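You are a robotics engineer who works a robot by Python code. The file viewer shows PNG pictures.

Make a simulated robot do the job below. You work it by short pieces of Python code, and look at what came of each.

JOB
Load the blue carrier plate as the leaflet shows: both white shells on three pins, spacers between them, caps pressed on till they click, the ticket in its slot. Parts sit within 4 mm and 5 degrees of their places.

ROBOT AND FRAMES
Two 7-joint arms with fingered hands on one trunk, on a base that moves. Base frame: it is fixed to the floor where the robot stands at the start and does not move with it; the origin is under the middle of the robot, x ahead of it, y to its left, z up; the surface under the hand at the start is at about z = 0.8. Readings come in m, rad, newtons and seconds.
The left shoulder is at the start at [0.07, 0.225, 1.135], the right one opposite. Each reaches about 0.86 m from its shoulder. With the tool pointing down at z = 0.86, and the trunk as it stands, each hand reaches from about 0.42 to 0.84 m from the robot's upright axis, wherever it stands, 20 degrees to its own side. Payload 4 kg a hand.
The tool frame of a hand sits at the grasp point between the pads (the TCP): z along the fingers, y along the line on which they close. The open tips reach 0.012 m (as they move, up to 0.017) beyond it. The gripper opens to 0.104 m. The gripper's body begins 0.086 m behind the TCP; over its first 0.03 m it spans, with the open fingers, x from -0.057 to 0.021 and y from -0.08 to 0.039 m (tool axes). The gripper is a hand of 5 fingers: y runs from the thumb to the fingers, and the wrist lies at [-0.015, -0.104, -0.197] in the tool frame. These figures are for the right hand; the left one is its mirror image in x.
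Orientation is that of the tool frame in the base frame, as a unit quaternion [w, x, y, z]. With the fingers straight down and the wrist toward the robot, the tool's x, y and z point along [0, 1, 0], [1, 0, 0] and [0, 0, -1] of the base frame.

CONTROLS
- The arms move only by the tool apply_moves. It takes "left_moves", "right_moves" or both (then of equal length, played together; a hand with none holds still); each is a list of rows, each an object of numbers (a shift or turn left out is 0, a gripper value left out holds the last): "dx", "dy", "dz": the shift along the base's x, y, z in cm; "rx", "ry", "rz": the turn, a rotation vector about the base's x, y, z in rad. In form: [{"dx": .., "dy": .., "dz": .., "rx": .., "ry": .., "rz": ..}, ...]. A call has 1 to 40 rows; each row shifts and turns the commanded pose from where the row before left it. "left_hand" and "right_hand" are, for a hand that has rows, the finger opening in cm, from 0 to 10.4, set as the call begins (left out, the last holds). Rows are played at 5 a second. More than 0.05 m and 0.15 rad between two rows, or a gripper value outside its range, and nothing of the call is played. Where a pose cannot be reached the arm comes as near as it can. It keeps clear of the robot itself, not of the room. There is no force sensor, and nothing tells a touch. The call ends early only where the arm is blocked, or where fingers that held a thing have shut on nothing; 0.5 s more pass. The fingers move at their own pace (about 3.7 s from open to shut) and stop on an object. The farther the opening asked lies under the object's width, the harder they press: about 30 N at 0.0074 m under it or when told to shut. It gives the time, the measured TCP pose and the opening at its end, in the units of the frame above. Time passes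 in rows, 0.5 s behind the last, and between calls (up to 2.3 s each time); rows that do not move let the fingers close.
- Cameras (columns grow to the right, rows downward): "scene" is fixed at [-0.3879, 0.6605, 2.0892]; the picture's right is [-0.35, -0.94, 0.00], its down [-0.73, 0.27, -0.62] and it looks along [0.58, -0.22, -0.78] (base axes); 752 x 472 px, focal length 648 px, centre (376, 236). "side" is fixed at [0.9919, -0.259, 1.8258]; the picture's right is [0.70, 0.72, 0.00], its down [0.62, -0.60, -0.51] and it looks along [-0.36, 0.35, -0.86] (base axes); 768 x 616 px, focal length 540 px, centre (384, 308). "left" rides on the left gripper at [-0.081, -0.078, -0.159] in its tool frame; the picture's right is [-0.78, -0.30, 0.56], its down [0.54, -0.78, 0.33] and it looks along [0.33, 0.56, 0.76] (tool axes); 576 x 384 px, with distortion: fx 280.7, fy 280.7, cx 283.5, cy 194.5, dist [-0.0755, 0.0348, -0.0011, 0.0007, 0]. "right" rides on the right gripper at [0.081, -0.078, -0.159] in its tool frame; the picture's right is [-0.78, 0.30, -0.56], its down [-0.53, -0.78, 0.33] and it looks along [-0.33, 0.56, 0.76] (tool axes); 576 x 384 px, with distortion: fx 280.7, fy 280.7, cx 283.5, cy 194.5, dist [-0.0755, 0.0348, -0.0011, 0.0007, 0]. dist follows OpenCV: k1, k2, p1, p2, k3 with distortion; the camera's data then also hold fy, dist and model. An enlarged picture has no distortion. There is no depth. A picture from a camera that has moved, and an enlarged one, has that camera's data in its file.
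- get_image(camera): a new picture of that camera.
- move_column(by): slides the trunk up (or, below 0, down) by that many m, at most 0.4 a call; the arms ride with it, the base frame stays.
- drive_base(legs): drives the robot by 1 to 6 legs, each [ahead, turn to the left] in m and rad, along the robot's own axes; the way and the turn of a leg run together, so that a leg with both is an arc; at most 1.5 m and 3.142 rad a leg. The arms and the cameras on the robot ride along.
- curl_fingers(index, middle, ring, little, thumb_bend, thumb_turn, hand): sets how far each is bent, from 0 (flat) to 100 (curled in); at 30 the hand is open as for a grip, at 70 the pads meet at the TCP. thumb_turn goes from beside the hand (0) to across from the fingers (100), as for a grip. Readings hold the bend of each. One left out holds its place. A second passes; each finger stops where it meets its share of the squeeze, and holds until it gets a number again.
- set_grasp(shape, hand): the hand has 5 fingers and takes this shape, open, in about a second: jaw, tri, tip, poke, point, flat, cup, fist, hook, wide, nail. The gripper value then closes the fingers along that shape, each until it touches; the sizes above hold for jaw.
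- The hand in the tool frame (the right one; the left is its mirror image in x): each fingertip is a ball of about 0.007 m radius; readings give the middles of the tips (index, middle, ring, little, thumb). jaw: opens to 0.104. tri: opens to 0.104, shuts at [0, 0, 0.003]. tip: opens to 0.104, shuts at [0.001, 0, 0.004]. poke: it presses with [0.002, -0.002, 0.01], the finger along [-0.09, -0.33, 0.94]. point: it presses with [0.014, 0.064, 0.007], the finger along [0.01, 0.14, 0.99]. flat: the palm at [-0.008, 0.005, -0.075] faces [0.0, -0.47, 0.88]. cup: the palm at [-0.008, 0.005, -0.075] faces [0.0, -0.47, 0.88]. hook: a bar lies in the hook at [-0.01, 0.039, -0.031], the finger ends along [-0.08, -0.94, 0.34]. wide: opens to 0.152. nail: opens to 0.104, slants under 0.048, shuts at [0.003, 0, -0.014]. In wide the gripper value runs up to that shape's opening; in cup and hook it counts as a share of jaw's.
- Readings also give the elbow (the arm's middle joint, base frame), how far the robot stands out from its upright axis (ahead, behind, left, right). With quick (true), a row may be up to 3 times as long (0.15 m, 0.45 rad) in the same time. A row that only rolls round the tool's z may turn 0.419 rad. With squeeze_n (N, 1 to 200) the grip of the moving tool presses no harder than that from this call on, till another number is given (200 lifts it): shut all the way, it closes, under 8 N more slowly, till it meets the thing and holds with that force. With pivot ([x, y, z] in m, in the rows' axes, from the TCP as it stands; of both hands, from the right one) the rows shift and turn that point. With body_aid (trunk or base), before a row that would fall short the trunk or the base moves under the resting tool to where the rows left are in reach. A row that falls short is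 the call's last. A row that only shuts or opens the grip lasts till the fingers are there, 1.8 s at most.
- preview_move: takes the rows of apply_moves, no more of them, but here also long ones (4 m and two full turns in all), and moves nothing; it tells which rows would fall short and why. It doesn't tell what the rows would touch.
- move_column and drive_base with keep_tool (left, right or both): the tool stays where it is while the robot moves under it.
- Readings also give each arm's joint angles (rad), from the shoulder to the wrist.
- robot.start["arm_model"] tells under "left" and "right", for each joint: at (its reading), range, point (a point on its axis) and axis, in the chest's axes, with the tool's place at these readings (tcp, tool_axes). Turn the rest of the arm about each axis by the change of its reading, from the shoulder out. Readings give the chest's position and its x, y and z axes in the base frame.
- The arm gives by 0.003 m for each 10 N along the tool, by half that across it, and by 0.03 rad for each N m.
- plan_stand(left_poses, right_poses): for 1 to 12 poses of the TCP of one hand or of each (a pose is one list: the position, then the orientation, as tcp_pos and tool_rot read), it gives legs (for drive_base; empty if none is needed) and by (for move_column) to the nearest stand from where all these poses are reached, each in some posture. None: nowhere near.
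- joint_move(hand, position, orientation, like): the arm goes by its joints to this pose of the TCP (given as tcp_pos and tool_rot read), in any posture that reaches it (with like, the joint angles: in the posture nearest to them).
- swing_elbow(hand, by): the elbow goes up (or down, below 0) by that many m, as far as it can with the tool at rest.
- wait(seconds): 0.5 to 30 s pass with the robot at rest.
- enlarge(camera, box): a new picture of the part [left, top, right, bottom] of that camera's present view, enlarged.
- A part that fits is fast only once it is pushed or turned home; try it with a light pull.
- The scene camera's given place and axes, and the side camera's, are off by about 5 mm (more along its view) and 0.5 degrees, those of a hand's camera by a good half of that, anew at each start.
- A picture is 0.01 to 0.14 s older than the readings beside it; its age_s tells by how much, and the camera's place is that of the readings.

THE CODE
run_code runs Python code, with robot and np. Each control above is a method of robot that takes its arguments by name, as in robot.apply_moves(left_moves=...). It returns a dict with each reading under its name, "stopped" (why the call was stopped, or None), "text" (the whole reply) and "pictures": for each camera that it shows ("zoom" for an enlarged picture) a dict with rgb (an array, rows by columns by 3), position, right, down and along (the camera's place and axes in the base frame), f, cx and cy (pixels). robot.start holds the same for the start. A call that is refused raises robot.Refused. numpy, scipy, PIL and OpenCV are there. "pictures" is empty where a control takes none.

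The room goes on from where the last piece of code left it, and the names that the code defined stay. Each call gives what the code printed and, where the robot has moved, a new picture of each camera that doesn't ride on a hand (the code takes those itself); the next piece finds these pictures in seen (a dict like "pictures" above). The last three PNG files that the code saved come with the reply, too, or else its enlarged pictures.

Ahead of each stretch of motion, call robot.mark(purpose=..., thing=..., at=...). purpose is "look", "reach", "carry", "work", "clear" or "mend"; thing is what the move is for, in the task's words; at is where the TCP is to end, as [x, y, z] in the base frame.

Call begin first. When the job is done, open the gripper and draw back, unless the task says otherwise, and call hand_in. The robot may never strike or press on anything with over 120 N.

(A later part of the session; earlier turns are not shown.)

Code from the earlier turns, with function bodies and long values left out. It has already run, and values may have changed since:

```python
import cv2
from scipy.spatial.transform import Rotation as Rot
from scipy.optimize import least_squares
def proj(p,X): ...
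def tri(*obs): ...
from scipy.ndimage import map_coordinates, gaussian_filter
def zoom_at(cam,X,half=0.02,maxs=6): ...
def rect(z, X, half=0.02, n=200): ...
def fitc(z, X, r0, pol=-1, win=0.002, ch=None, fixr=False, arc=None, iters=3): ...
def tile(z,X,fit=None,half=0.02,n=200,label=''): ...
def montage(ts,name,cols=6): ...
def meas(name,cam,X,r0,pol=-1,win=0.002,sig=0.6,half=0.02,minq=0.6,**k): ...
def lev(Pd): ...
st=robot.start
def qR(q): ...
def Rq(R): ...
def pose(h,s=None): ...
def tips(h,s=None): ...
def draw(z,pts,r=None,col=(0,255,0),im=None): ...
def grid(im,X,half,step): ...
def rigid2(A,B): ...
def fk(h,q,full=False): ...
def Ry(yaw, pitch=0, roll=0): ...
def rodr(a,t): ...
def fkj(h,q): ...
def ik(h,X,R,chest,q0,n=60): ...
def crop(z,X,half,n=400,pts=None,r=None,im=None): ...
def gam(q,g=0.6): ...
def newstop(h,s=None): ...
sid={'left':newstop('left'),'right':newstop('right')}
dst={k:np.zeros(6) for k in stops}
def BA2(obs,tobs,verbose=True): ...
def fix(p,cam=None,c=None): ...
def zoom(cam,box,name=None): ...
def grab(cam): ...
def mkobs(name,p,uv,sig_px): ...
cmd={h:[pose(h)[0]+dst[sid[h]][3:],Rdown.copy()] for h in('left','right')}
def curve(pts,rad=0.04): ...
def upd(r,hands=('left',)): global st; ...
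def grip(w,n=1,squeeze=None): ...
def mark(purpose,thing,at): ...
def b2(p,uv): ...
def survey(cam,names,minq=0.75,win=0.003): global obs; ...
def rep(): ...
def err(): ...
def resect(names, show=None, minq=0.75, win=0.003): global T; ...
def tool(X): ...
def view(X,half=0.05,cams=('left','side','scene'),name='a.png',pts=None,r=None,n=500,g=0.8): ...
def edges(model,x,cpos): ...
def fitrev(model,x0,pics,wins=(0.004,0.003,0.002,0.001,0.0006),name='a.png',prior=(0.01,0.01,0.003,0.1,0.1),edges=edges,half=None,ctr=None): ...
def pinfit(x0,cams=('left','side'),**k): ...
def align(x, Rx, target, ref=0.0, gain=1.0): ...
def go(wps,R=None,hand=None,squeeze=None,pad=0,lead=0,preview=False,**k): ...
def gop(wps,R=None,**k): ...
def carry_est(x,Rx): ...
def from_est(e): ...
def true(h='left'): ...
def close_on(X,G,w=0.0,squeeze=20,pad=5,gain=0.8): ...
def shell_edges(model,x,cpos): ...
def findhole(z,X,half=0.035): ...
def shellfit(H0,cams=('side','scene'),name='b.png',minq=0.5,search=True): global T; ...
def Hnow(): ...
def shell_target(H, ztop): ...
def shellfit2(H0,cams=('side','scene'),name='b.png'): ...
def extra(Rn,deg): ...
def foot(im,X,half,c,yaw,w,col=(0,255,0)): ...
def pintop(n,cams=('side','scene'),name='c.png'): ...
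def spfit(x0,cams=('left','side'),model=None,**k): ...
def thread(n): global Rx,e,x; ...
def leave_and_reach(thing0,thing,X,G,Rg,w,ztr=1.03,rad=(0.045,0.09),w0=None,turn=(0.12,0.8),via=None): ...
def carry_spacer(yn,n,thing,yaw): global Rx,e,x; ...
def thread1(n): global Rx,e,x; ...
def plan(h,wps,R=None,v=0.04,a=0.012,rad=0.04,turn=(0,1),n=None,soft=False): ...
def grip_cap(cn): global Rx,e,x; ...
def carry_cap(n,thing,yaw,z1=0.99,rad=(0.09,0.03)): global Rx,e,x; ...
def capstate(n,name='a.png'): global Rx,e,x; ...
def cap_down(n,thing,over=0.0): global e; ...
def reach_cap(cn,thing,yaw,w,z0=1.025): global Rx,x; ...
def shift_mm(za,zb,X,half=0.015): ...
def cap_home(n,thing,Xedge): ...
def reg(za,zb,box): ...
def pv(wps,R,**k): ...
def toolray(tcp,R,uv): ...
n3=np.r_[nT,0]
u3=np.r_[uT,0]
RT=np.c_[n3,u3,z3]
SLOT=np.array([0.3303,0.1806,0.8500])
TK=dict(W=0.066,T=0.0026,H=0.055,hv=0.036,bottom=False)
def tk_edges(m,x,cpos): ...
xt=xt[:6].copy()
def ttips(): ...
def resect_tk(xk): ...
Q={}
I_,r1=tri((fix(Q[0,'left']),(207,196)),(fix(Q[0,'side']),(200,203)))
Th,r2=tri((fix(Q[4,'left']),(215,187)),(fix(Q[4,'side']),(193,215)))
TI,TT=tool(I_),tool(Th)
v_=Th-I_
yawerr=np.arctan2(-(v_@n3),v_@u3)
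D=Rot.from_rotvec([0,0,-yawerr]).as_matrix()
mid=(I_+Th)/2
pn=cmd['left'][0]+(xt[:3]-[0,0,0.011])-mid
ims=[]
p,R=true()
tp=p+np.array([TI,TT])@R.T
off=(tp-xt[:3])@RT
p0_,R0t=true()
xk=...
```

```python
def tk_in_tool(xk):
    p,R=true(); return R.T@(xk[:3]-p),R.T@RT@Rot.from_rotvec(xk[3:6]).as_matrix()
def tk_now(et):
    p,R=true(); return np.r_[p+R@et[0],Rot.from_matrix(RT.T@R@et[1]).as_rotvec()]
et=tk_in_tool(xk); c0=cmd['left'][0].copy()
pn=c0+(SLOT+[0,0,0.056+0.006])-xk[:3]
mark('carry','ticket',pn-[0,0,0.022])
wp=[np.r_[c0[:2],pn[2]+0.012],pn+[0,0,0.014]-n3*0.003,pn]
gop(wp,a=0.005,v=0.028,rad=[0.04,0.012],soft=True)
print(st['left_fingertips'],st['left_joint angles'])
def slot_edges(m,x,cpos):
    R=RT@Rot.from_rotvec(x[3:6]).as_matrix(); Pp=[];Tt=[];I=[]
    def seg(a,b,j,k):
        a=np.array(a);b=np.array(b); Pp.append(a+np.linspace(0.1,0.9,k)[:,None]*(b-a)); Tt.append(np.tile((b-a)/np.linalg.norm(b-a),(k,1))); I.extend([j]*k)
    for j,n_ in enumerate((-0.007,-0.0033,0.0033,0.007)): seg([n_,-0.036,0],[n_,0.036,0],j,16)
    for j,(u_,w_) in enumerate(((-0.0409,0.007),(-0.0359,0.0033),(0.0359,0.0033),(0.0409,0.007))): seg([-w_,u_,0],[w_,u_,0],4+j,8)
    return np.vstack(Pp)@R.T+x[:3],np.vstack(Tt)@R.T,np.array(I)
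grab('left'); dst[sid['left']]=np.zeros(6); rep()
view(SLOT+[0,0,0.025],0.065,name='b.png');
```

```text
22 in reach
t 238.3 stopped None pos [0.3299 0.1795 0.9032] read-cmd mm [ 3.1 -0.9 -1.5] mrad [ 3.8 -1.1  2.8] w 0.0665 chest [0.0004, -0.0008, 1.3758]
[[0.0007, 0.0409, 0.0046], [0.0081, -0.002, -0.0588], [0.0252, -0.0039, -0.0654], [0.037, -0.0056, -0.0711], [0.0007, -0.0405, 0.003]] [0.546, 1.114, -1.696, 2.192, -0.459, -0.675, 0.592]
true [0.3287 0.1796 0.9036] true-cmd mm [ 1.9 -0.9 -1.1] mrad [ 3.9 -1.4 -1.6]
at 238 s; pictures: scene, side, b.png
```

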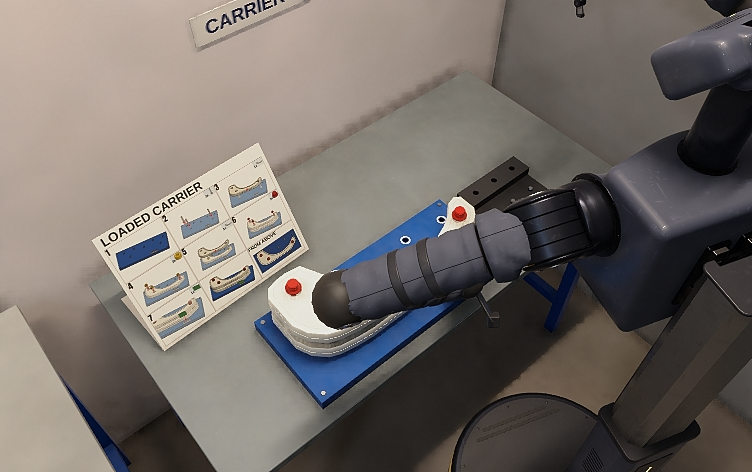

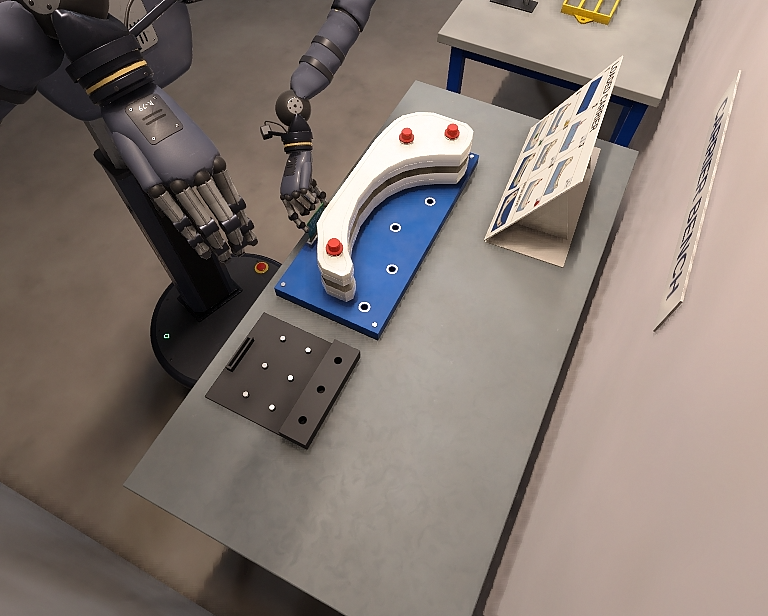

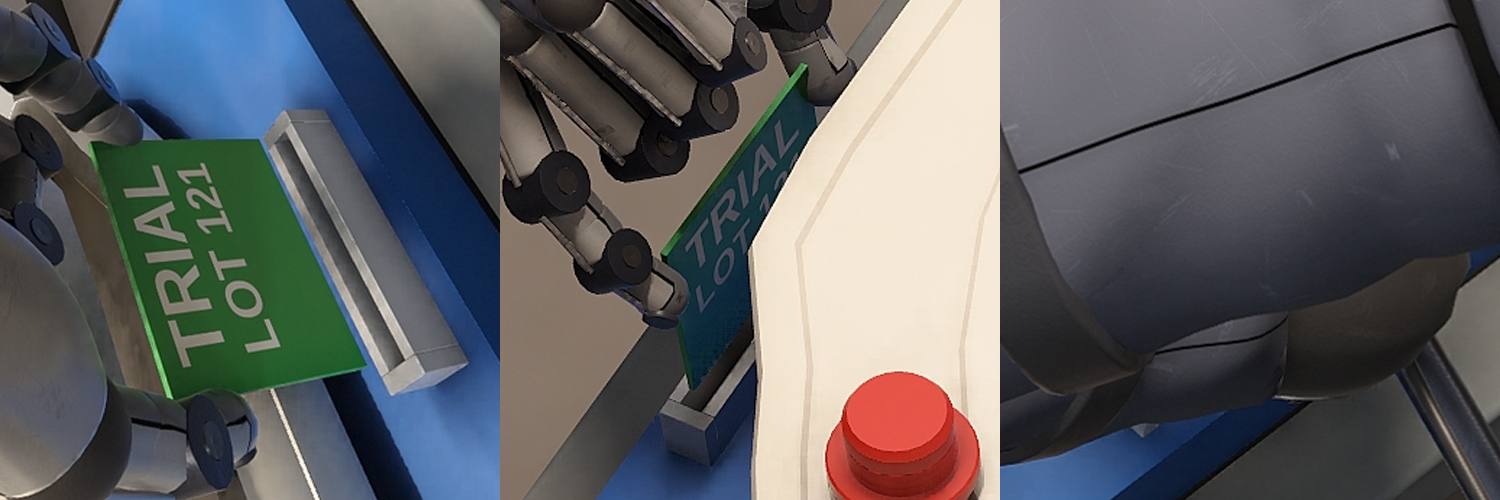

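```python
def resect_slot():
    grab('left'); dst[sid['left']]=np.zeros(6); z=zoom_at('left',SLOT,0.05); best=None
    # coarse: best edge overlap over small shifts
    im=gaussian_filter(z['rgb'].astype(float),(1.5,1.5,0)); gy,gx=np.gradient(im,axis=(0,1)); p=fix(z); E,Tt,I=slot_edges(None,np.r_[SLOT,0,0,0],None)
    uv=proj(p,E); t=proj(p,E+Tt*1e-4)-uv; t/=np.linalg.norm(t,axis=1)[:,None]
    for dn in np.arange(-0.005,0.0051,0.0003):
        for du in np.arange(-0.004,0.0041,0.0003):
            q=np.round(proj(p,E+n3*dn+u3*du)).astype(int); q=np.clip(q,0,[575,383])
            s=np.sqrt(np.linalg.norm(gx[q[:,1],q[:,0]]*t[:,1:]-gy[q[:,1],q[:,0]]*t[:,:1],axis=1)).sum()
            if best is None or s>best[0]: best=(s,dn,du)
    x_=fitrev(None,np.r_[SLOT+n3*best[1]+u3*best[2],0,0,0],[z],wins=(0.001,0.0007,0.0005),prior=(.0007,.0007,.0007,.0005,.0005,.0005),edges=slot_edges,half=0.05,name='t.png')
    dst[sid['left']][3:]-=x_[:3]-SLOT; print('hand pose fix mm',-(x_[:3]-SLOT)*1000,np.degrees(x_[3:])); rep()
def tkfit(x0,m,cams=('left','side')):
    xk=fitrev(m,x0,[zoom_at(c,x0[:3]-[0,0,0.028],0.052) for c in cams],wins=(0.003,0.0015,0.001,0.0005),prior=(.003,.003,.003,.05,.1,.05),edges=tk_edges,half=0.06)
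    R=RT@Rot.from_rotvec(xk[3:6]).as_matrix()
    print('top (n,u,z) mm',(xk[:3]-SLOT)@RT*1000,'rot deg',np.degrees(xk[3:]))
    print('bottom corners',[np.round(((xk[:3]+R@[0,s*0.035,-m['H']])-SLOT)@RT*1000,2).tolist() for s in(-1,1)]); return xk
resect_slot()
TKf=dict(TK,hv=0.054,bottom=False)
xk=tkfit(tk_now(et),TKf)
for Hh in(0.055,0.056):
    xk_=tkfit(xk,dict(TKf,bottom=True,H=Hh))
```

```text
left [(0, '1.00', -0.04), (1, '1.00', -0.04), (2, '1.00', 0.08), (3, '1.00', 0.03), (4, '1.00', -0.2), (5, '1.00', -0.03), (6, '1.00', -0.0), (7, '1.00', 0.04)]
hand pose fix mm [ 2.5515 -0.1955  0.7959] [ 0.1105 -0.0225  0.0016]
true [0.3313 0.1794 0.9044] true-cmd mm [ 4.5 -1.1 -0.3] mrad [ 3.9 -1.4 -1.6]
  left [(0, '0.60', -0.15), (1, '0.90', 0.04), (2, '0.90', 0.02), (3, '0.75', -0.06)]
  side [(0, '1.00', -0.05), (1, '0.25', 0.36), (2, '0.85', 0.03), (3, '0.40', 0.09)]
top (n,u,z) mm [ 1.9035 -2.0025 61.4488] rot deg [ 1.3531  0.5248 -0.6601]
bottom corners [[0.99, -35.67, 4.64], [1.81, 34.31, 6.29]]
  left [(0, '1.00', 0.02), (1, '1.00', -0.06), (2, '0.90', -0.0), (3, '0.70', 0.03), (4, '1.00', 0.03)]
  side [(0, '1.00', 0.03), (1, '1.00', -0.03), (2, '0.60', 0.04), (3, '0.50', 0.06), (4, '0.25', -0.39)]
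top (n,u,z) mm [ 0.4342 -1.1486 62.5809] rot deg [ 0.3267 -1.4309 -0.6701]
bottom corners [[1.4, -35.84, 7.39], [2.22, 34.15, 7.8]]
  left [(0, '1.00', 0.03), (1, '1.00', -0.07), (2, '0.80', 0.05), (3, '0.70', -0.03), (4, '1.00', 0.03)]
  side [(0, '1.00', 0.04), (1, '1.00', -0.02), (2, '0.60', -0.11), (3, '0.40', 0.03), (4, '0.55', -0.16)]
top (n,u,z) mm [ 0.4473 -0.8231 62.5817] rot deg [ 0.2614 -0.506  -0.4258]
bottom corners [[0.68, -35.57, 6.42], [1.2, 34.43, 6.75]]
at 238 s; pictures: t.png, a.png
```

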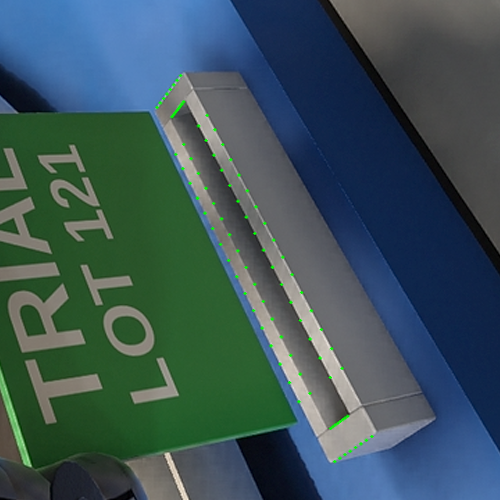

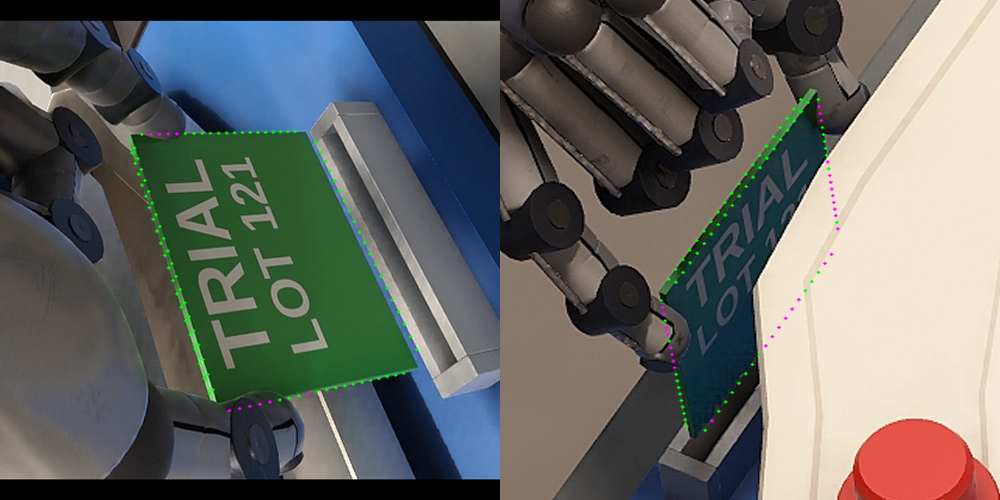

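```python
xk=xk_; TKb=dict(TKf,bottom=True,H=0.056)
def tk_align(xk,bottom,lean):
    p,R=true(); Rk=RT@Rot.from_rotvec(xk[3:6]).as_matrix(); Rw=RT@Rot.from_rotvec([0,np.radians(lean),0]).as_matrix(); D=Rw@Rk.T
    b=xk[:3]-Rk[:,2]*0.056; pn=SLOT+RT@np.array(bottom)-D@(b-p); return cmd['left'][0]+pn-p,D@cmd['left'][1]
et=tk_in_tool(xk)
pn,Rn=tk_align(xk,[0.0008,0,0.0015],0.6)
go([pn],Rn,n=3)
resect_slot(); xk=tkfit(tk_now(et),TKb)
```

```text
t 239.2 stopped None pos [0.3288 0.181  0.8984] read-cmd mm [ 1.5 -0.4 -1.3] mrad [ 5.9 -3.   2.2] w 0.0672 chest [0.0005, -0.0008, 1.3758]
  left [(0, '1.00', -0.0), (1, '1.00', 0.02), (2, '0.69', -0.22), (3, '0.00', None), (4, '1.00', -0.12), (5, '1.00', 0.09), (6, '1.00', 0.01), (7, '1.00', -0.0)]
hand pose fix mm [ 3.0589 -2.0813  1.5824] [-0.0101  0.0041  0.0115]
true [0.3314 0.1804 0.8999] true-cmd mm [ 4.1 -1.1  0.3] mrad [ 2.  -3.4  3.6]
  left [(0, '1.00', 0.03), (1, '1.00', -0.02), (2, '0.80', 0.02), (3, '0.65', 0.06), (4, '1.00', 0.01)]
  side [(0, '1.00', 0.01), (1, '1.00', -0.05), (2, '0.50', 0.18), (3, '0.30', -0.01), (4, '0.15', 0.11)]
top (n,u,z) mm [ 0.7607 -0.748  57.6005] rot deg [-0.6061 -1.0764  0.6234]
bottom corners [[2.19, -36.33, 1.99], [1.44, 33.66, 1.24]]
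at 239 s; pictures: scene, side, t.png, a.png
```

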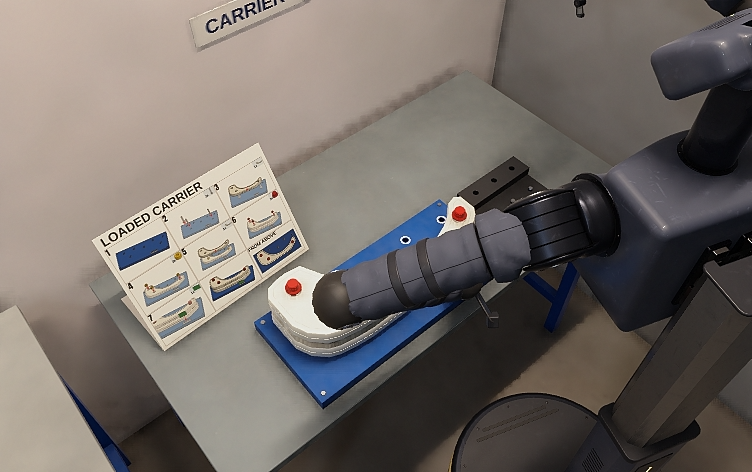

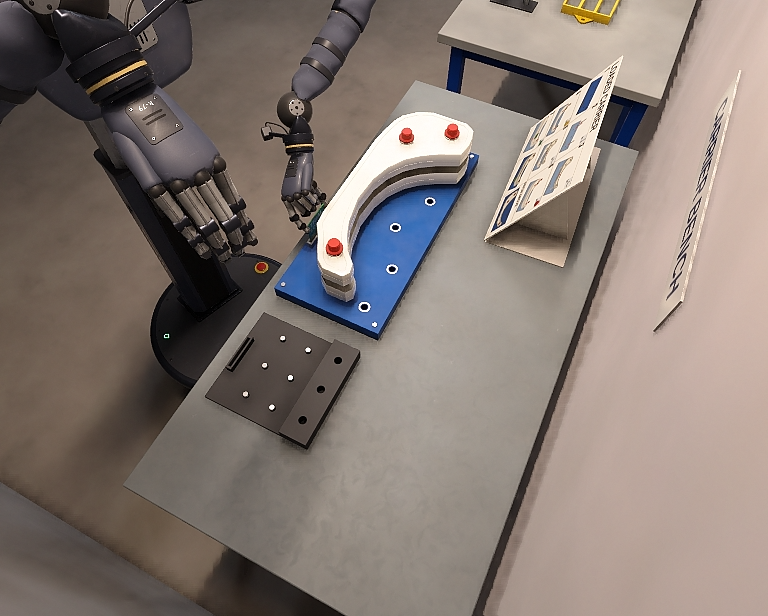

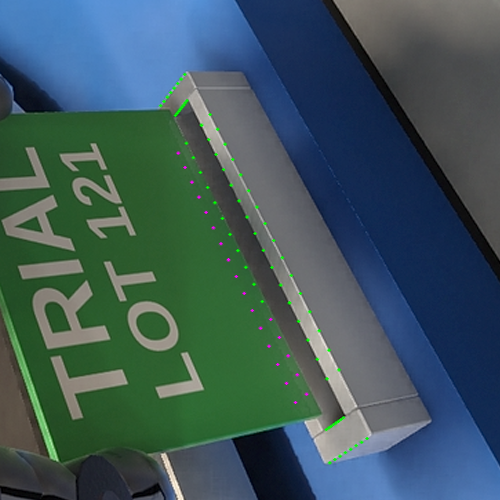

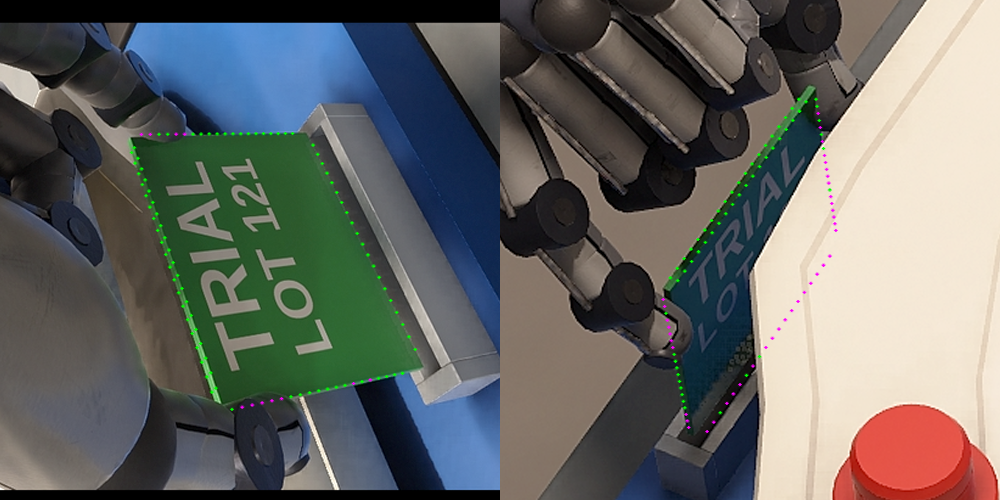

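```python
def joint(xk,hv=0.054,bottom=True,name='a.png',free_dims=False):
    k=sid['left']; grab('left'); m=dict(TK,hv=hv,bottom=bottom)
    pics=[zoom_at('left',xk[:3]-[0,0,0.028],0.052),zoom_at('left',SLOT-u3*0.03,0.02),zoom_at('left',SLOT+u3*0.03,0.02),zoom_at('side',xk[:3]-[0,0,0.028],0.04)]
    ims=[gaussian_filter(z['rgb'].astype(float),(0.7,0.7,0)) for z in pics]
    def segs(L):
        Pp=[];Tt=[]
        for a,b,n_ in L:
            a=np.array(a);b=np.array(b); Pp.append(a+np.linspace(0.08,0.92,n_)[:,None]*(b-a)); Tt.append(np.tile((b-a)/np.linalg.norm(b-a),(n_,1)))
        return np.vstack(Pp),np.vstack(Tt)
    a_,b_,c_,d_=0.007,0.0033,0.0409,0.0359
    sl=segs([([-a_,-c_,0],[-a_,c_,0],30),([-b_,-d_,0],[-b_,d_,0],30),([-a_,-c_,0],[0.002,-c_,0],8),([-a_,c_,0],[a_,c_,0],12),([-a_,d_,0],[b_,d_,0],8),([-a_,-d_,0],[0,-d_,0],6),([-a_,-c_,0],[-a_,-c_,-0.015],10),([-a_,c_,0],[-a_,c_,-0.015],10),([a_,c_,0],[a_,c_,-0.015],10)])
    SE,ST=sl[0]@RT.T+SLOT,sl[1]@RT.T
    def model(v,cam):
        R=RT@Rot.from_rotvec(v[3:6]).as_matrix(); w,t,h=v[12]/2,0.001,v[13]
        if cam=='left': L=[([t,-w,0],[t,w,0],24),([-t,-w,0],[-t,w,0],24),([-t,-w,-0.02],[-t,-w,-hv],24),([t,w,-0.022],[t,w,-hv],24)]+([([-t,-w,-h],[-t,w,-h],30)] if bottom else [])
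        else: L=[([t,-w,0],[t,w,0],24),([-t,-w,0],[-t,w,0],24),([-t,-w,-0.028],[-t,-w,-hv],20),([t,w,0],[t,w,-0.018],10)]+([([t,-w,-h],[t,-0.012,-h],14)] if bottom else [])
        E,Tt=segs(L); E=E@R.T+v[:3]; Tt=Tt@R.T
        return (np.r_[E,SE],np.r_[Tt,ST]) if cam=='left' else (E,Tt)
    def cams(v):
        dst[k]=v[6:12].copy(); return [fix(z) for z in pics]
    v=np.r_[xk[:6],dst[k],TK['W'],TK['H']]; v0=np.r_[xk[:6],0,0,0,0.0015,0,0.001,TK['W'],TK['H']]; pr=np.array([.005]*3+[.1]*3+[.003]*3+[.0015]*3+([.0005]*2 if free_dims else [.00003]*2))
    for win in(0.0012,0.0008,0.0005,0.0004):
        M=[]
        for p,im in zip(cams(v),ims):
            E,Tt=model(v,p['cam']); uv=proj(p,E); t=proj(p,E+Tt*1e-4)-uv; t/=np.linalg.norm(t,axis=1)[:,None]; nn=np.c_[t[:,1],-t[:,0]]
            sc=p['f']/((E-p['position'])@p['along']); s=np.linspace(-win,win,41)*(1.5 if p['cam']=='side' else 1); S=uv[:,None]+nn[:,None]*(s[None]*sc[:,None])[...,None]
            val=np.stack([map_coordinates(im[...,c],[S[...,1],S[...,0]],order=3,mode='nearest') for c in range(3)],-1)
            g=np.linalg.norm(np.gradient(val,axis=1),axis=2)/((s[1]-s[0])*sc[:,None]); kk=g.argmax(1); ar=np.arange(len(kk))
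            ins=(uv[:,0]>8)&(uv[:,0]<im.shape[1]-8)&(uv[:,1]>8)&(uv[:,1]<im.shape[0]-8)
            M.append((S[ar,kk],nn,sc,(kk>0)&(kk<40)&(g[ar,kk]>2)&ins))
        def rs(v): return [((proj(p,model(v,p['cam'])[0])-m_[0])*m_[1]).sum(1)/m_[2] for p,m_ in zip(cams(v),M)]
        s_=least_squares(lambda v:np.concatenate([r[m_[3]]/(win/5) for r,m_ in zip(rs(v),M)]+[(v-v0)/pr]),v,loss='cauchy',f_scale=1.5,x_scale=pr); v=s_.x
    out=[]
    for z,p,r,m_,c,hf in zip(pics,cams(v),rs(v),M,[xk[:3]-[0,0,0.035],SLOT-u3*0.033,SLOT+u3*0.033,SLOT-u3*0.03+[0,0,0.01]],[0.055,0.016,0.016,0.02]):
        good=m_[3]&(np.abs(r)<0.0002); q=gam(crop(z,c,hf,400),0.7); im=q['rgb'].copy()
        for u,g in zip(proj(fix(q),model(v,p['cam'])[0]),good): cv2.circle(im,(int(u[0]*16),int(u[1]*16)),14,(255,255,0) if g else (255,0,255),-1,cv2.LINE_AA,4)
        out.append(im); print(p['cam'],int(good.sum()),'/',int(m_[3].sum()),end='; ')
    montage(out,name,4); R=RT@Rot.from_rotvec(v[3:6]).as_matrix()
    bc=[np.round(((v[:3]+R@[0,s*0.035,-v[13]])-SLOT)@RT*1000,2) for s in(-1,1)]
    print('\ndst',v[6:12]*1000,'dims',v[12:]*1000,'\ntop',(v[:3]-SLOT)@RT*1000,'rot',np.degrees(v[3:6]),'bottom corners',bc); return v[:6].copy(),np.array(bc),v
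_=joint(xk,name='b.png')
xk2,bc,v=joint(xk,free_dims=True)
```

```text
left 216 / 243; left 89 / 94; left 93 / 97; side 66 / 88; 
dst [ 12.8031 -27.478   -1.0611   1.0372  -2.6888   2.2637] dims [70.8526 56.0336] 
top [ 0.5062 -1.2001 57.1412] rot [-0.5383 -2.1362  0.6313] bottom corners [array([  2.98, -36.71,   1.48]), array([ 2.22, 33.28,  0.81])]
left 217 / 239; left 93 / 94; left 94 / 98; side 68 / 86; 
dst [ 10.4954 -13.2174   1.6216   1.4645  -2.6136   2.4769] dims [70.7833 56.4999] 
top [ 0.7071 -1.1675 57.5491] rot [-0.546  -1.9116  0.5788] bottom corners [array([  2.94, -36.69,   1.42]), array([ 2.25, 33.3 ,  0.74])]
at 239 s; pictures: b.png, a.png
```

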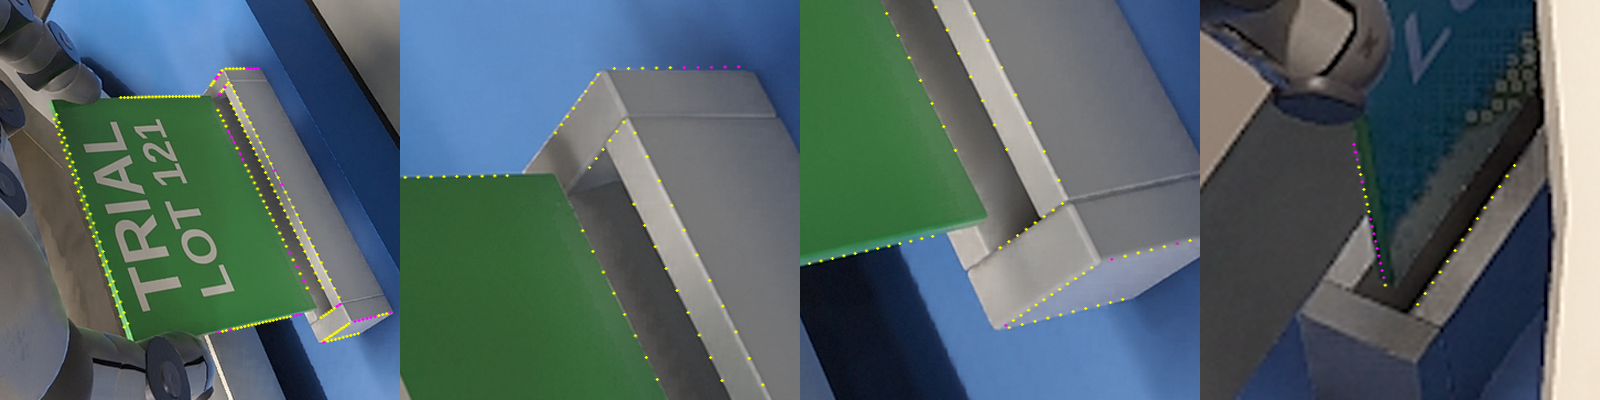

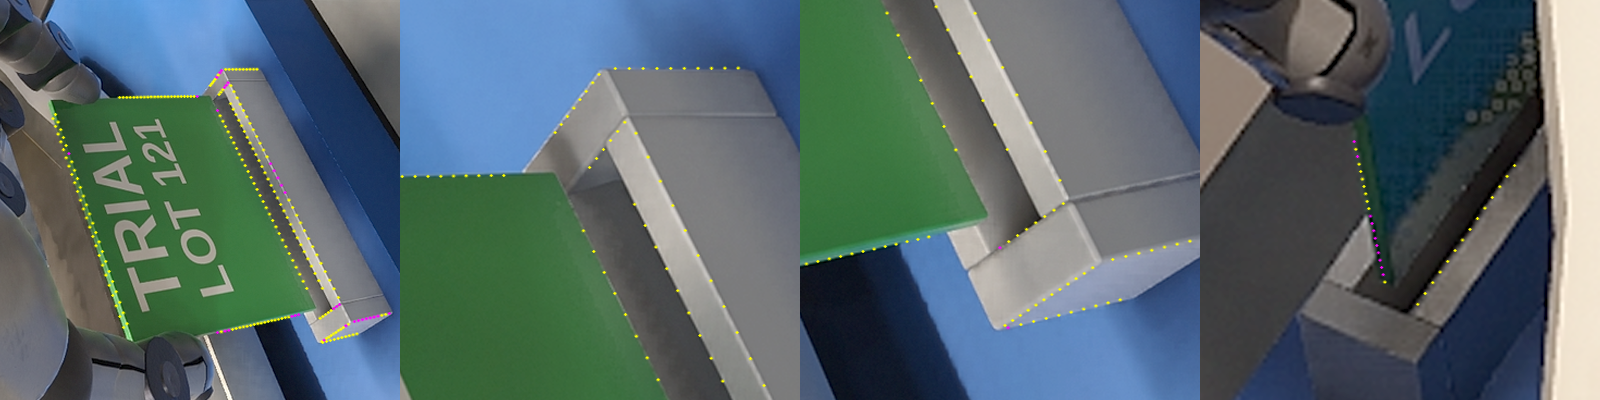

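```python
import inspect
resect_slot(); xk=tkfit(tk_now(et),TKb)
V=view(SLOT+[0,0,0.015],0.06,name='b.png',n=600)
```

```text
left [(0, '1.00', -0.01), (1, '1.00', 0.02), (2, '0.62', -0.2), (3, '0.06', 0.02), (4, '1.00', -0.13), (5, '1.00', 0.08), (6, '1.00', 0.01), (7, '1.00', -0.0)]
hand pose fix mm [ 3.0663 -2.0839  1.5724] [-0.0091  0.0035  0.0105]
true [0.3314 0.1804 0.8999] true-cmd mm [ 4.1 -1.1  0.3] mrad [ 2.  -3.4  3.6]
  left [(0, '1.00', 0.03), (1, '1.00', -0.04), (2, '0.75', 0.03), (3, '0.55', 0.06), (4, '1.00', 0.02)]
  side [(0, '1.00', 0.01), (1, '1.00', -0.05), (2, '0.50', 0.19), (3, '0.20', 0.01), (4, '0.10', -0.12)]
top (n,u,z) mm [ 0.759  -0.7596 57.596 ] rot deg [-0.6053 -1.0705  0.6269]
bottom corners [[2.19, -36.34, 1.98], [1.43, 33.65, 1.24]]
at 239 s; pictures: t.png, a.png, b.png
```

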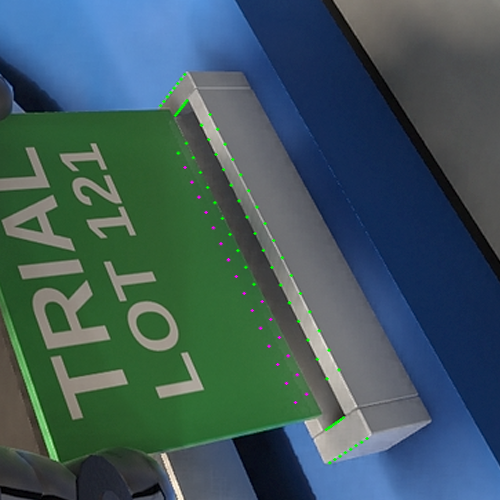

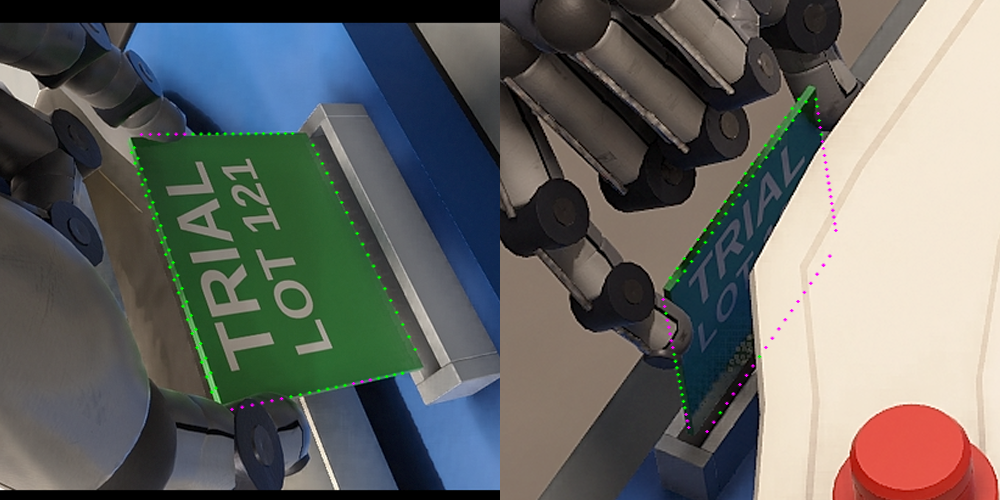

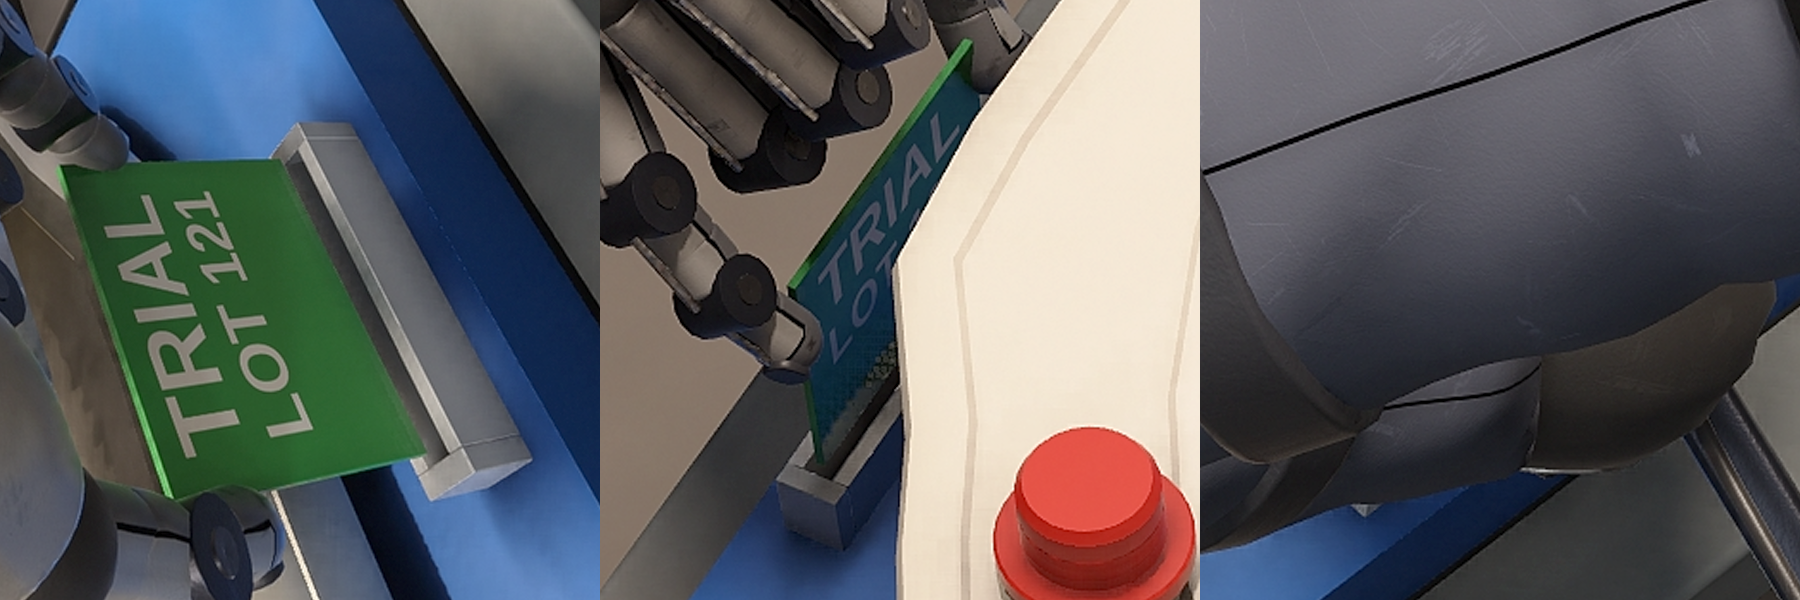

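```python
p0=cmd['left'][0]+u3*0.0013-n3*0.0012
mark('carry','ticket',list(p0-[0,0,0.0175]))
r=gop([p0],pad=1)
resect_slot(); xk=tkfit(tk_now(et),TKb)
V=view(SLOT+[0,0,0.005],0.045,cams=('left','side'),name='b.png',n=800)
```

```text
2 in reach
t 239.6 stopped None pos [0.3268 0.1807 0.899 ] read-cmd mm [ 1.1 -1.6 -0.7] mrad [ 5.9 -3.   2.2] w 0.0669 chest [0.0004, -0.0007, 1.3758]
  left [(0, '1.00', -0.02), (1, '1.00', 0.01), (2, '0.06', -0.42), (3, '0.00', None), (4, '1.00', -0.03), (5, '0.88', 0.13), (6, '1.00', -0.02), (7, '1.00', 0.02)]
hand pose fix mm [ 1.6321 -1.8238  2.5059] [-0.0058  0.0003  0.0073]
true [0.3294 0.1812 0.8999] true-cmd mm [ 3.6 -1.1  0.3] mrad [ 2.8 -4.5  2.4]
  left [(0, '1.00', 0.05), (1, '1.00', -0.06), (2, '0.85', 0.03), (3, '0.60', -0.05), (4, '0.75', -0.13)]
  side [(0, '1.00', 0.03), (1, '1.00', -0.03), (2, '0.75', -0.15), (3, '0.40', 0.04), (4, '0.60', -0.04)]
top (n,u,z) mm [-0.6794  1.4169 57.4215] rot deg [-0.5733  0.925   0.7165]
bottom corners [[-1.14, -34.14, 1.78], [-2.02, 35.85, 1.08]]
at 240 s; pictures: scene, side, t.png, a.png, b.png
```

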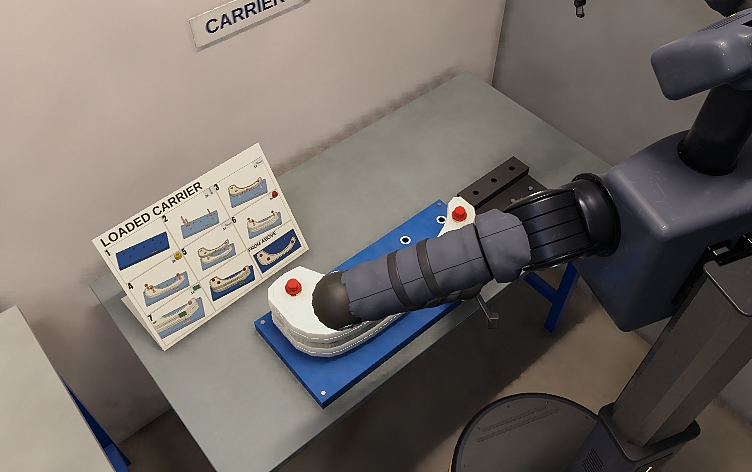

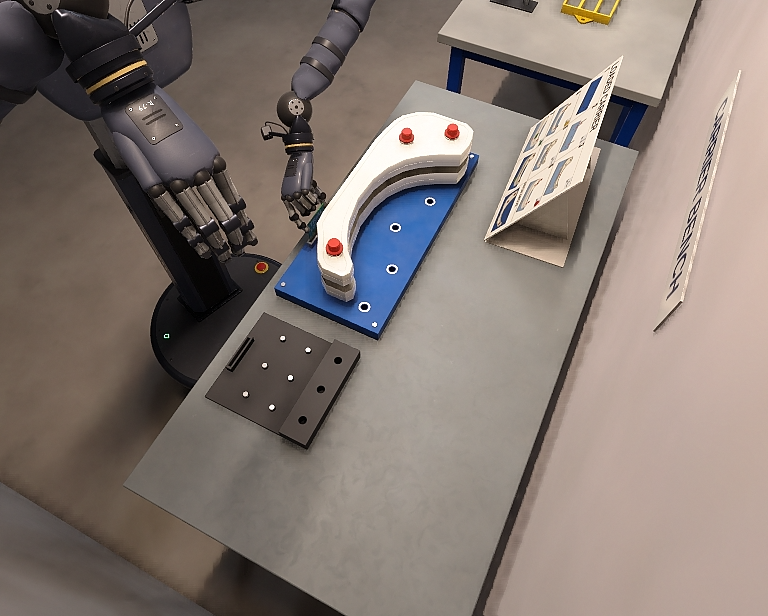

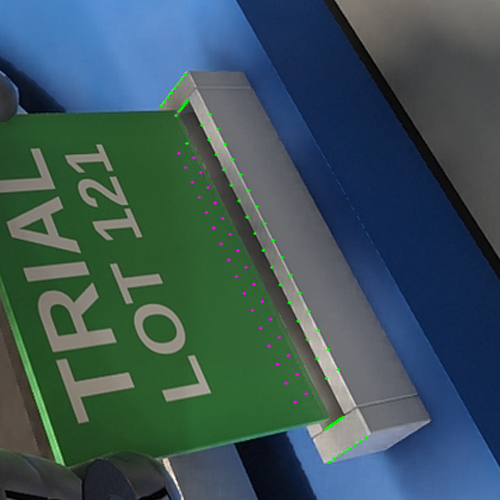

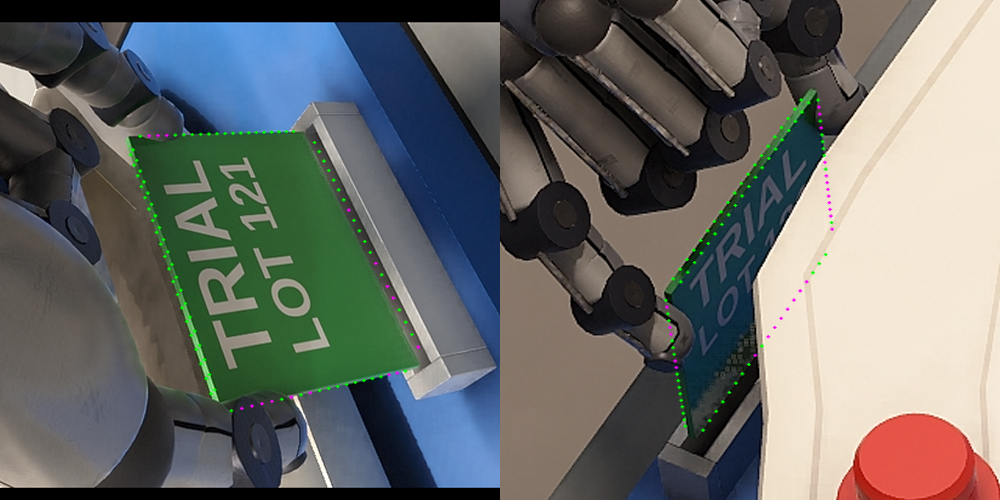

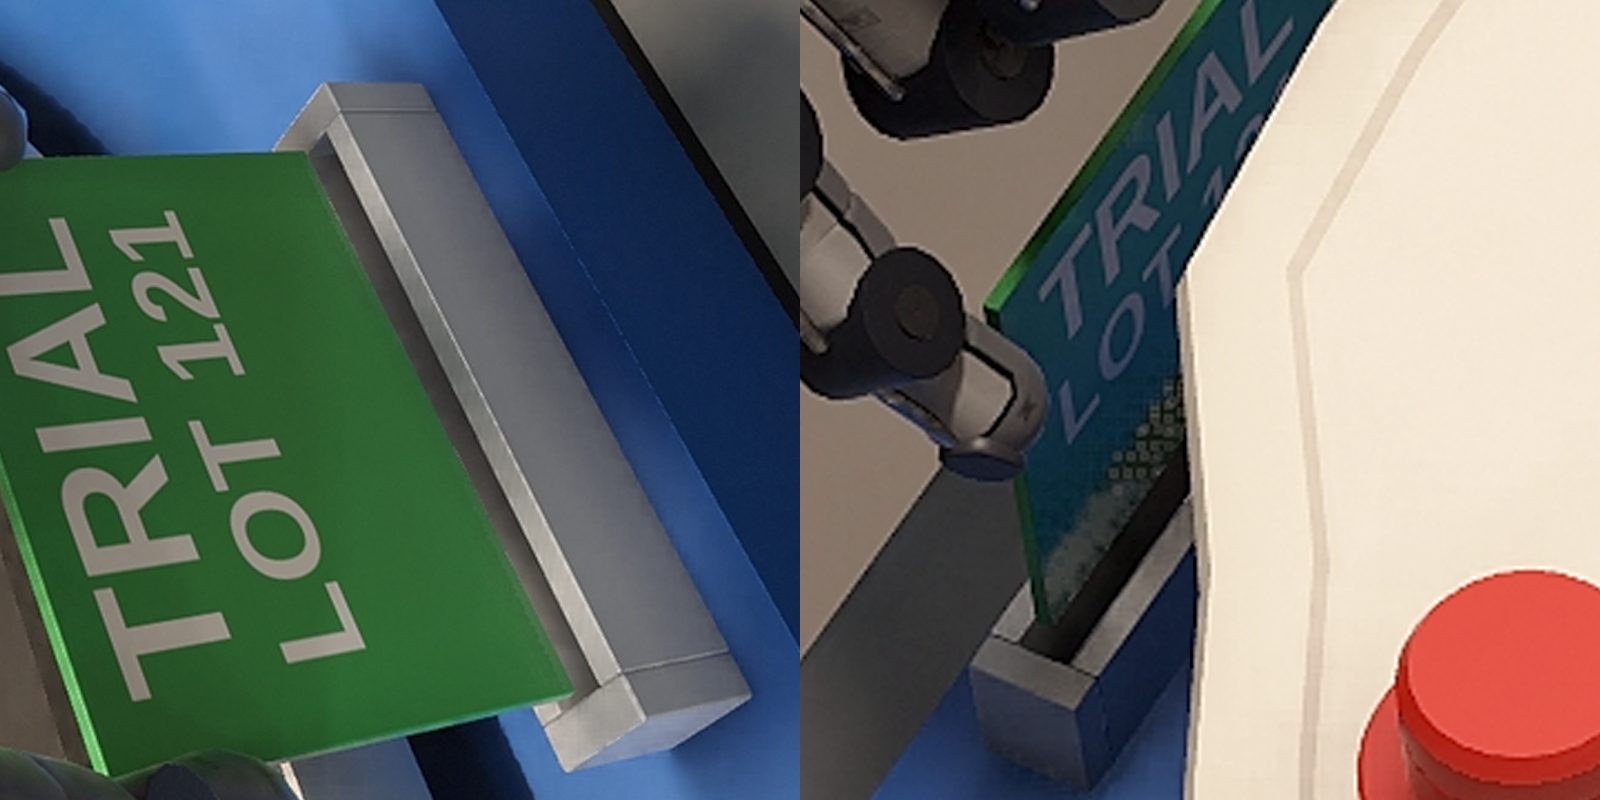

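```python
def ray_(q,uv):
    q=fix(q) if 'cam' in q and not q.get('fixed') else q
    d=q['along']+q['right']*(uv[0]-q['cx'])/q['f']+q['down']*(uv[1]-q['cy'])/q['f']; return np.array(q['position']),d/np.linalg.norm(d)
V1=view(SLOT-u3*0.035,0.012,cams=('left','side'),name='b.png',n=700)
V2=view(SLOT+u3*0.035,0.012,cams=('left',),name='a.png',n=700)
```

```text
at 240 s; pictures: b.png, a.png
```

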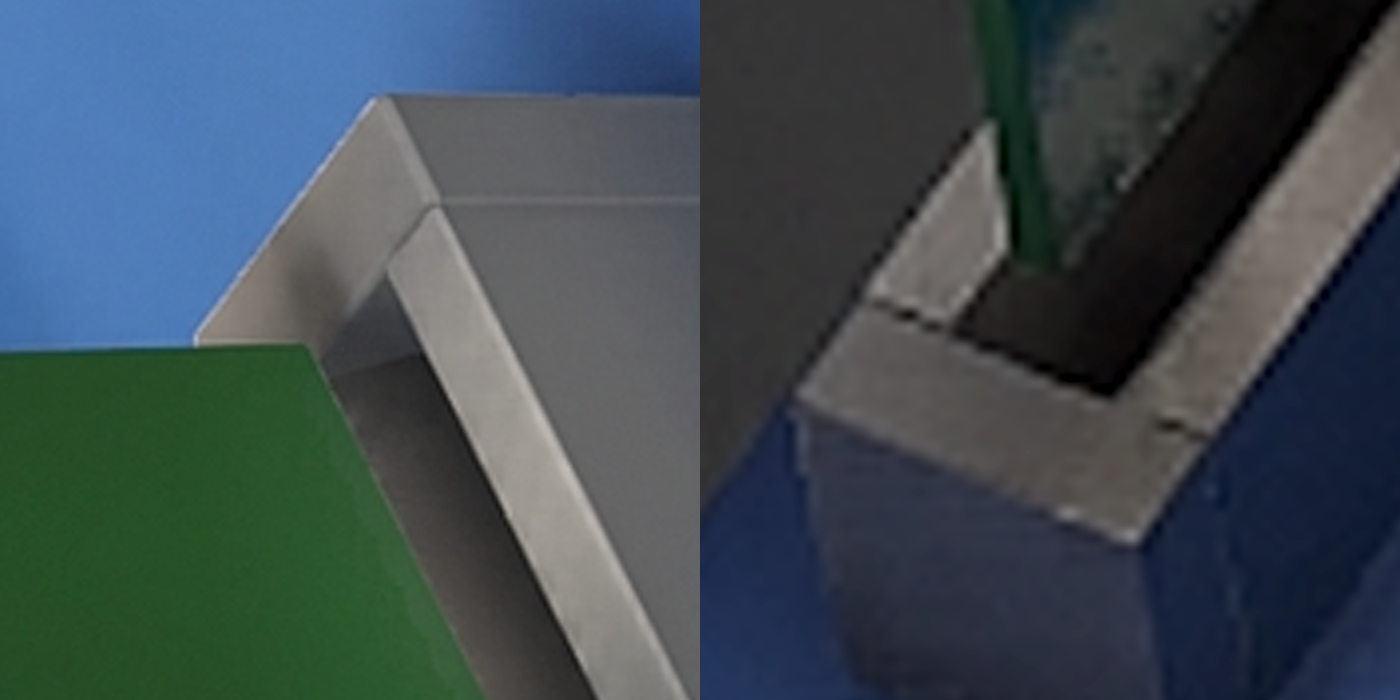

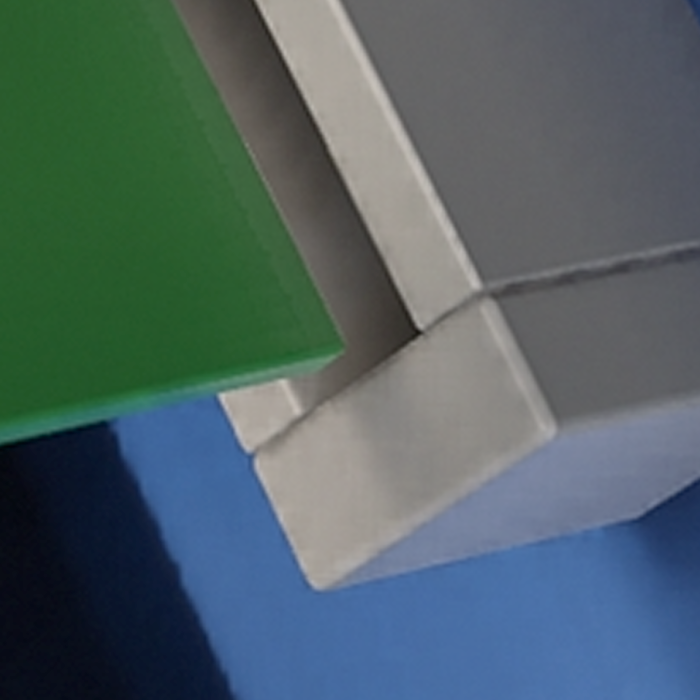

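```python
def tri_(rs):
    A=sum(np.eye(3)-np.outer(d,d) for o,d in rs); b=sum((np.eye(3)-np.outer(d,d))@o for o,d in rs); X=np.linalg.solve(A,b)
    return X,[np.linalg.norm(np.cross(X-o,d))*1000 for o,d in rs]
Xt,e1=tri_([ray_(V1['left'],(307,346)),ray_(V1['side'],(312,260))])
Xs,e2=tri_([ray_(V1['left'],(387,271)),ray_(V1['side'],(250,328))])
print((Xt-SLOT)@RT*1000,e1,(Xs-SLOT)@RT*1000,e2,(Xt-Xs)@RT*1000)
for nm,q,uv in(('-u',V1['left'],(307,346)),('+u',V2['left'],(344,349)),('side',V1['side'],(312,260))):
    o,d=ray_(q,uv); print(nm,d@RT)
    for h in(0,0.001,0.002,0.003): X=o+d*(SLOT[2]+h-o[2])/d[2]; print('   ',(X-SLOT)@RT*1000)
for nm,q,uv in(('-u',V1['left'],(387,271)),('+u',V2['left'],(421,333)),('+u far',V2['left'],(305,415)),('side',V1['side'],(250,328)),('side',V1['side'],(412,397))):
    o,d=ray_(q,uv); X=o+d*(SLOT[2]-o[2])/d[2]; print(nm,(X-SLOT)@RT*1000)
```

```text
[ -1.535  -34.1124   3.1347] [np.float64(0.06972776974236894), np.float64(0.06972776974242333)] [ -3.4619 -35.7667   0.125 ] [np.float64(0.03290917023220627), np.float64(0.03290917023223269)] [1.9269 1.6543 3.0097]
-u [ 0.6363 -0.483  -0.6015]
    [  1.8371 -36.5854   0.    ]
    [  0.7791 -35.7824   1.    ]
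    [ -0.2789 -34.9793   2.    ]
    [ -1.3369 -34.1762   3.    ]
+u [ 0.7088 -0.197  -0.6773]
    [ 0.2448 34.8596  0.    ]
    [-0.8018 35.1505  1.    ]
    [-1.8484 35.4414  2.    ]
    [-2.895  35.7324  3.    ]
side [-0.3876  0.4832 -0.7851]
    [ -3.1251 -32.2395   0.    ]
    [ -2.6314 -32.855    1.    ]
    [ -2.1377 -33.4704   2.    ]
    [ -1.6441 -34.0858   3.    ]
-u [ -3.3082 -35.8454   0.    ]
+u [-3.4585 35.8809  0.    ]
+u far [ 3.4209 35.881   0.    ]
side [ -3.5441 -35.7164   0.    ]
side [  2.9189 -35.7927   0.    ]
at 240 s; pictures: none, as the robot has not moved
```

```python
p0=cmd['left'][0]-u3*0.0006+n3*0.0009-[0,0,0.002]
r=gop([p0],pad=1)
resect_slot()
V1=view(SLOT-u3*0.035,0.012,cams=('left','side'),name='b.png',n=700)
V2=view(SLOT+u3*0.035,0.012,cams=('left',),name='a.png',n=700)
```

```text
2 in reach
t 240.5 stopped None pos [0.3297 0.1813 0.8965] read-cmd mm [ 2.9 -0.7 -1.2] mrad [ 5.9 -3.   2.2] w 0.0659 chest [0.0004, -0.0008, 1.3758]
  left [(0, '1.00', -0.02), (1, '1.00', 0.01), (2, '0.19', 0.22), (3, '0.00', None), (4, '1.00', -0.05), (5, '0.88', 0.15), (6, '1.00', -0.0), (7, '1.00', -0.0)]
hand pose fix mm [ 2.9888 -0.6355  2.2683] [ 0.1711 -0.003  -0.0023]
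true [0.3311 0.1807 0.898 ] true-cmd mm [ 4.3 -1.3  0.3] mrad [ 6.  -3.2  1. ]
at 240 s; pictures: scene, side, t.png, b.png, a.png
```

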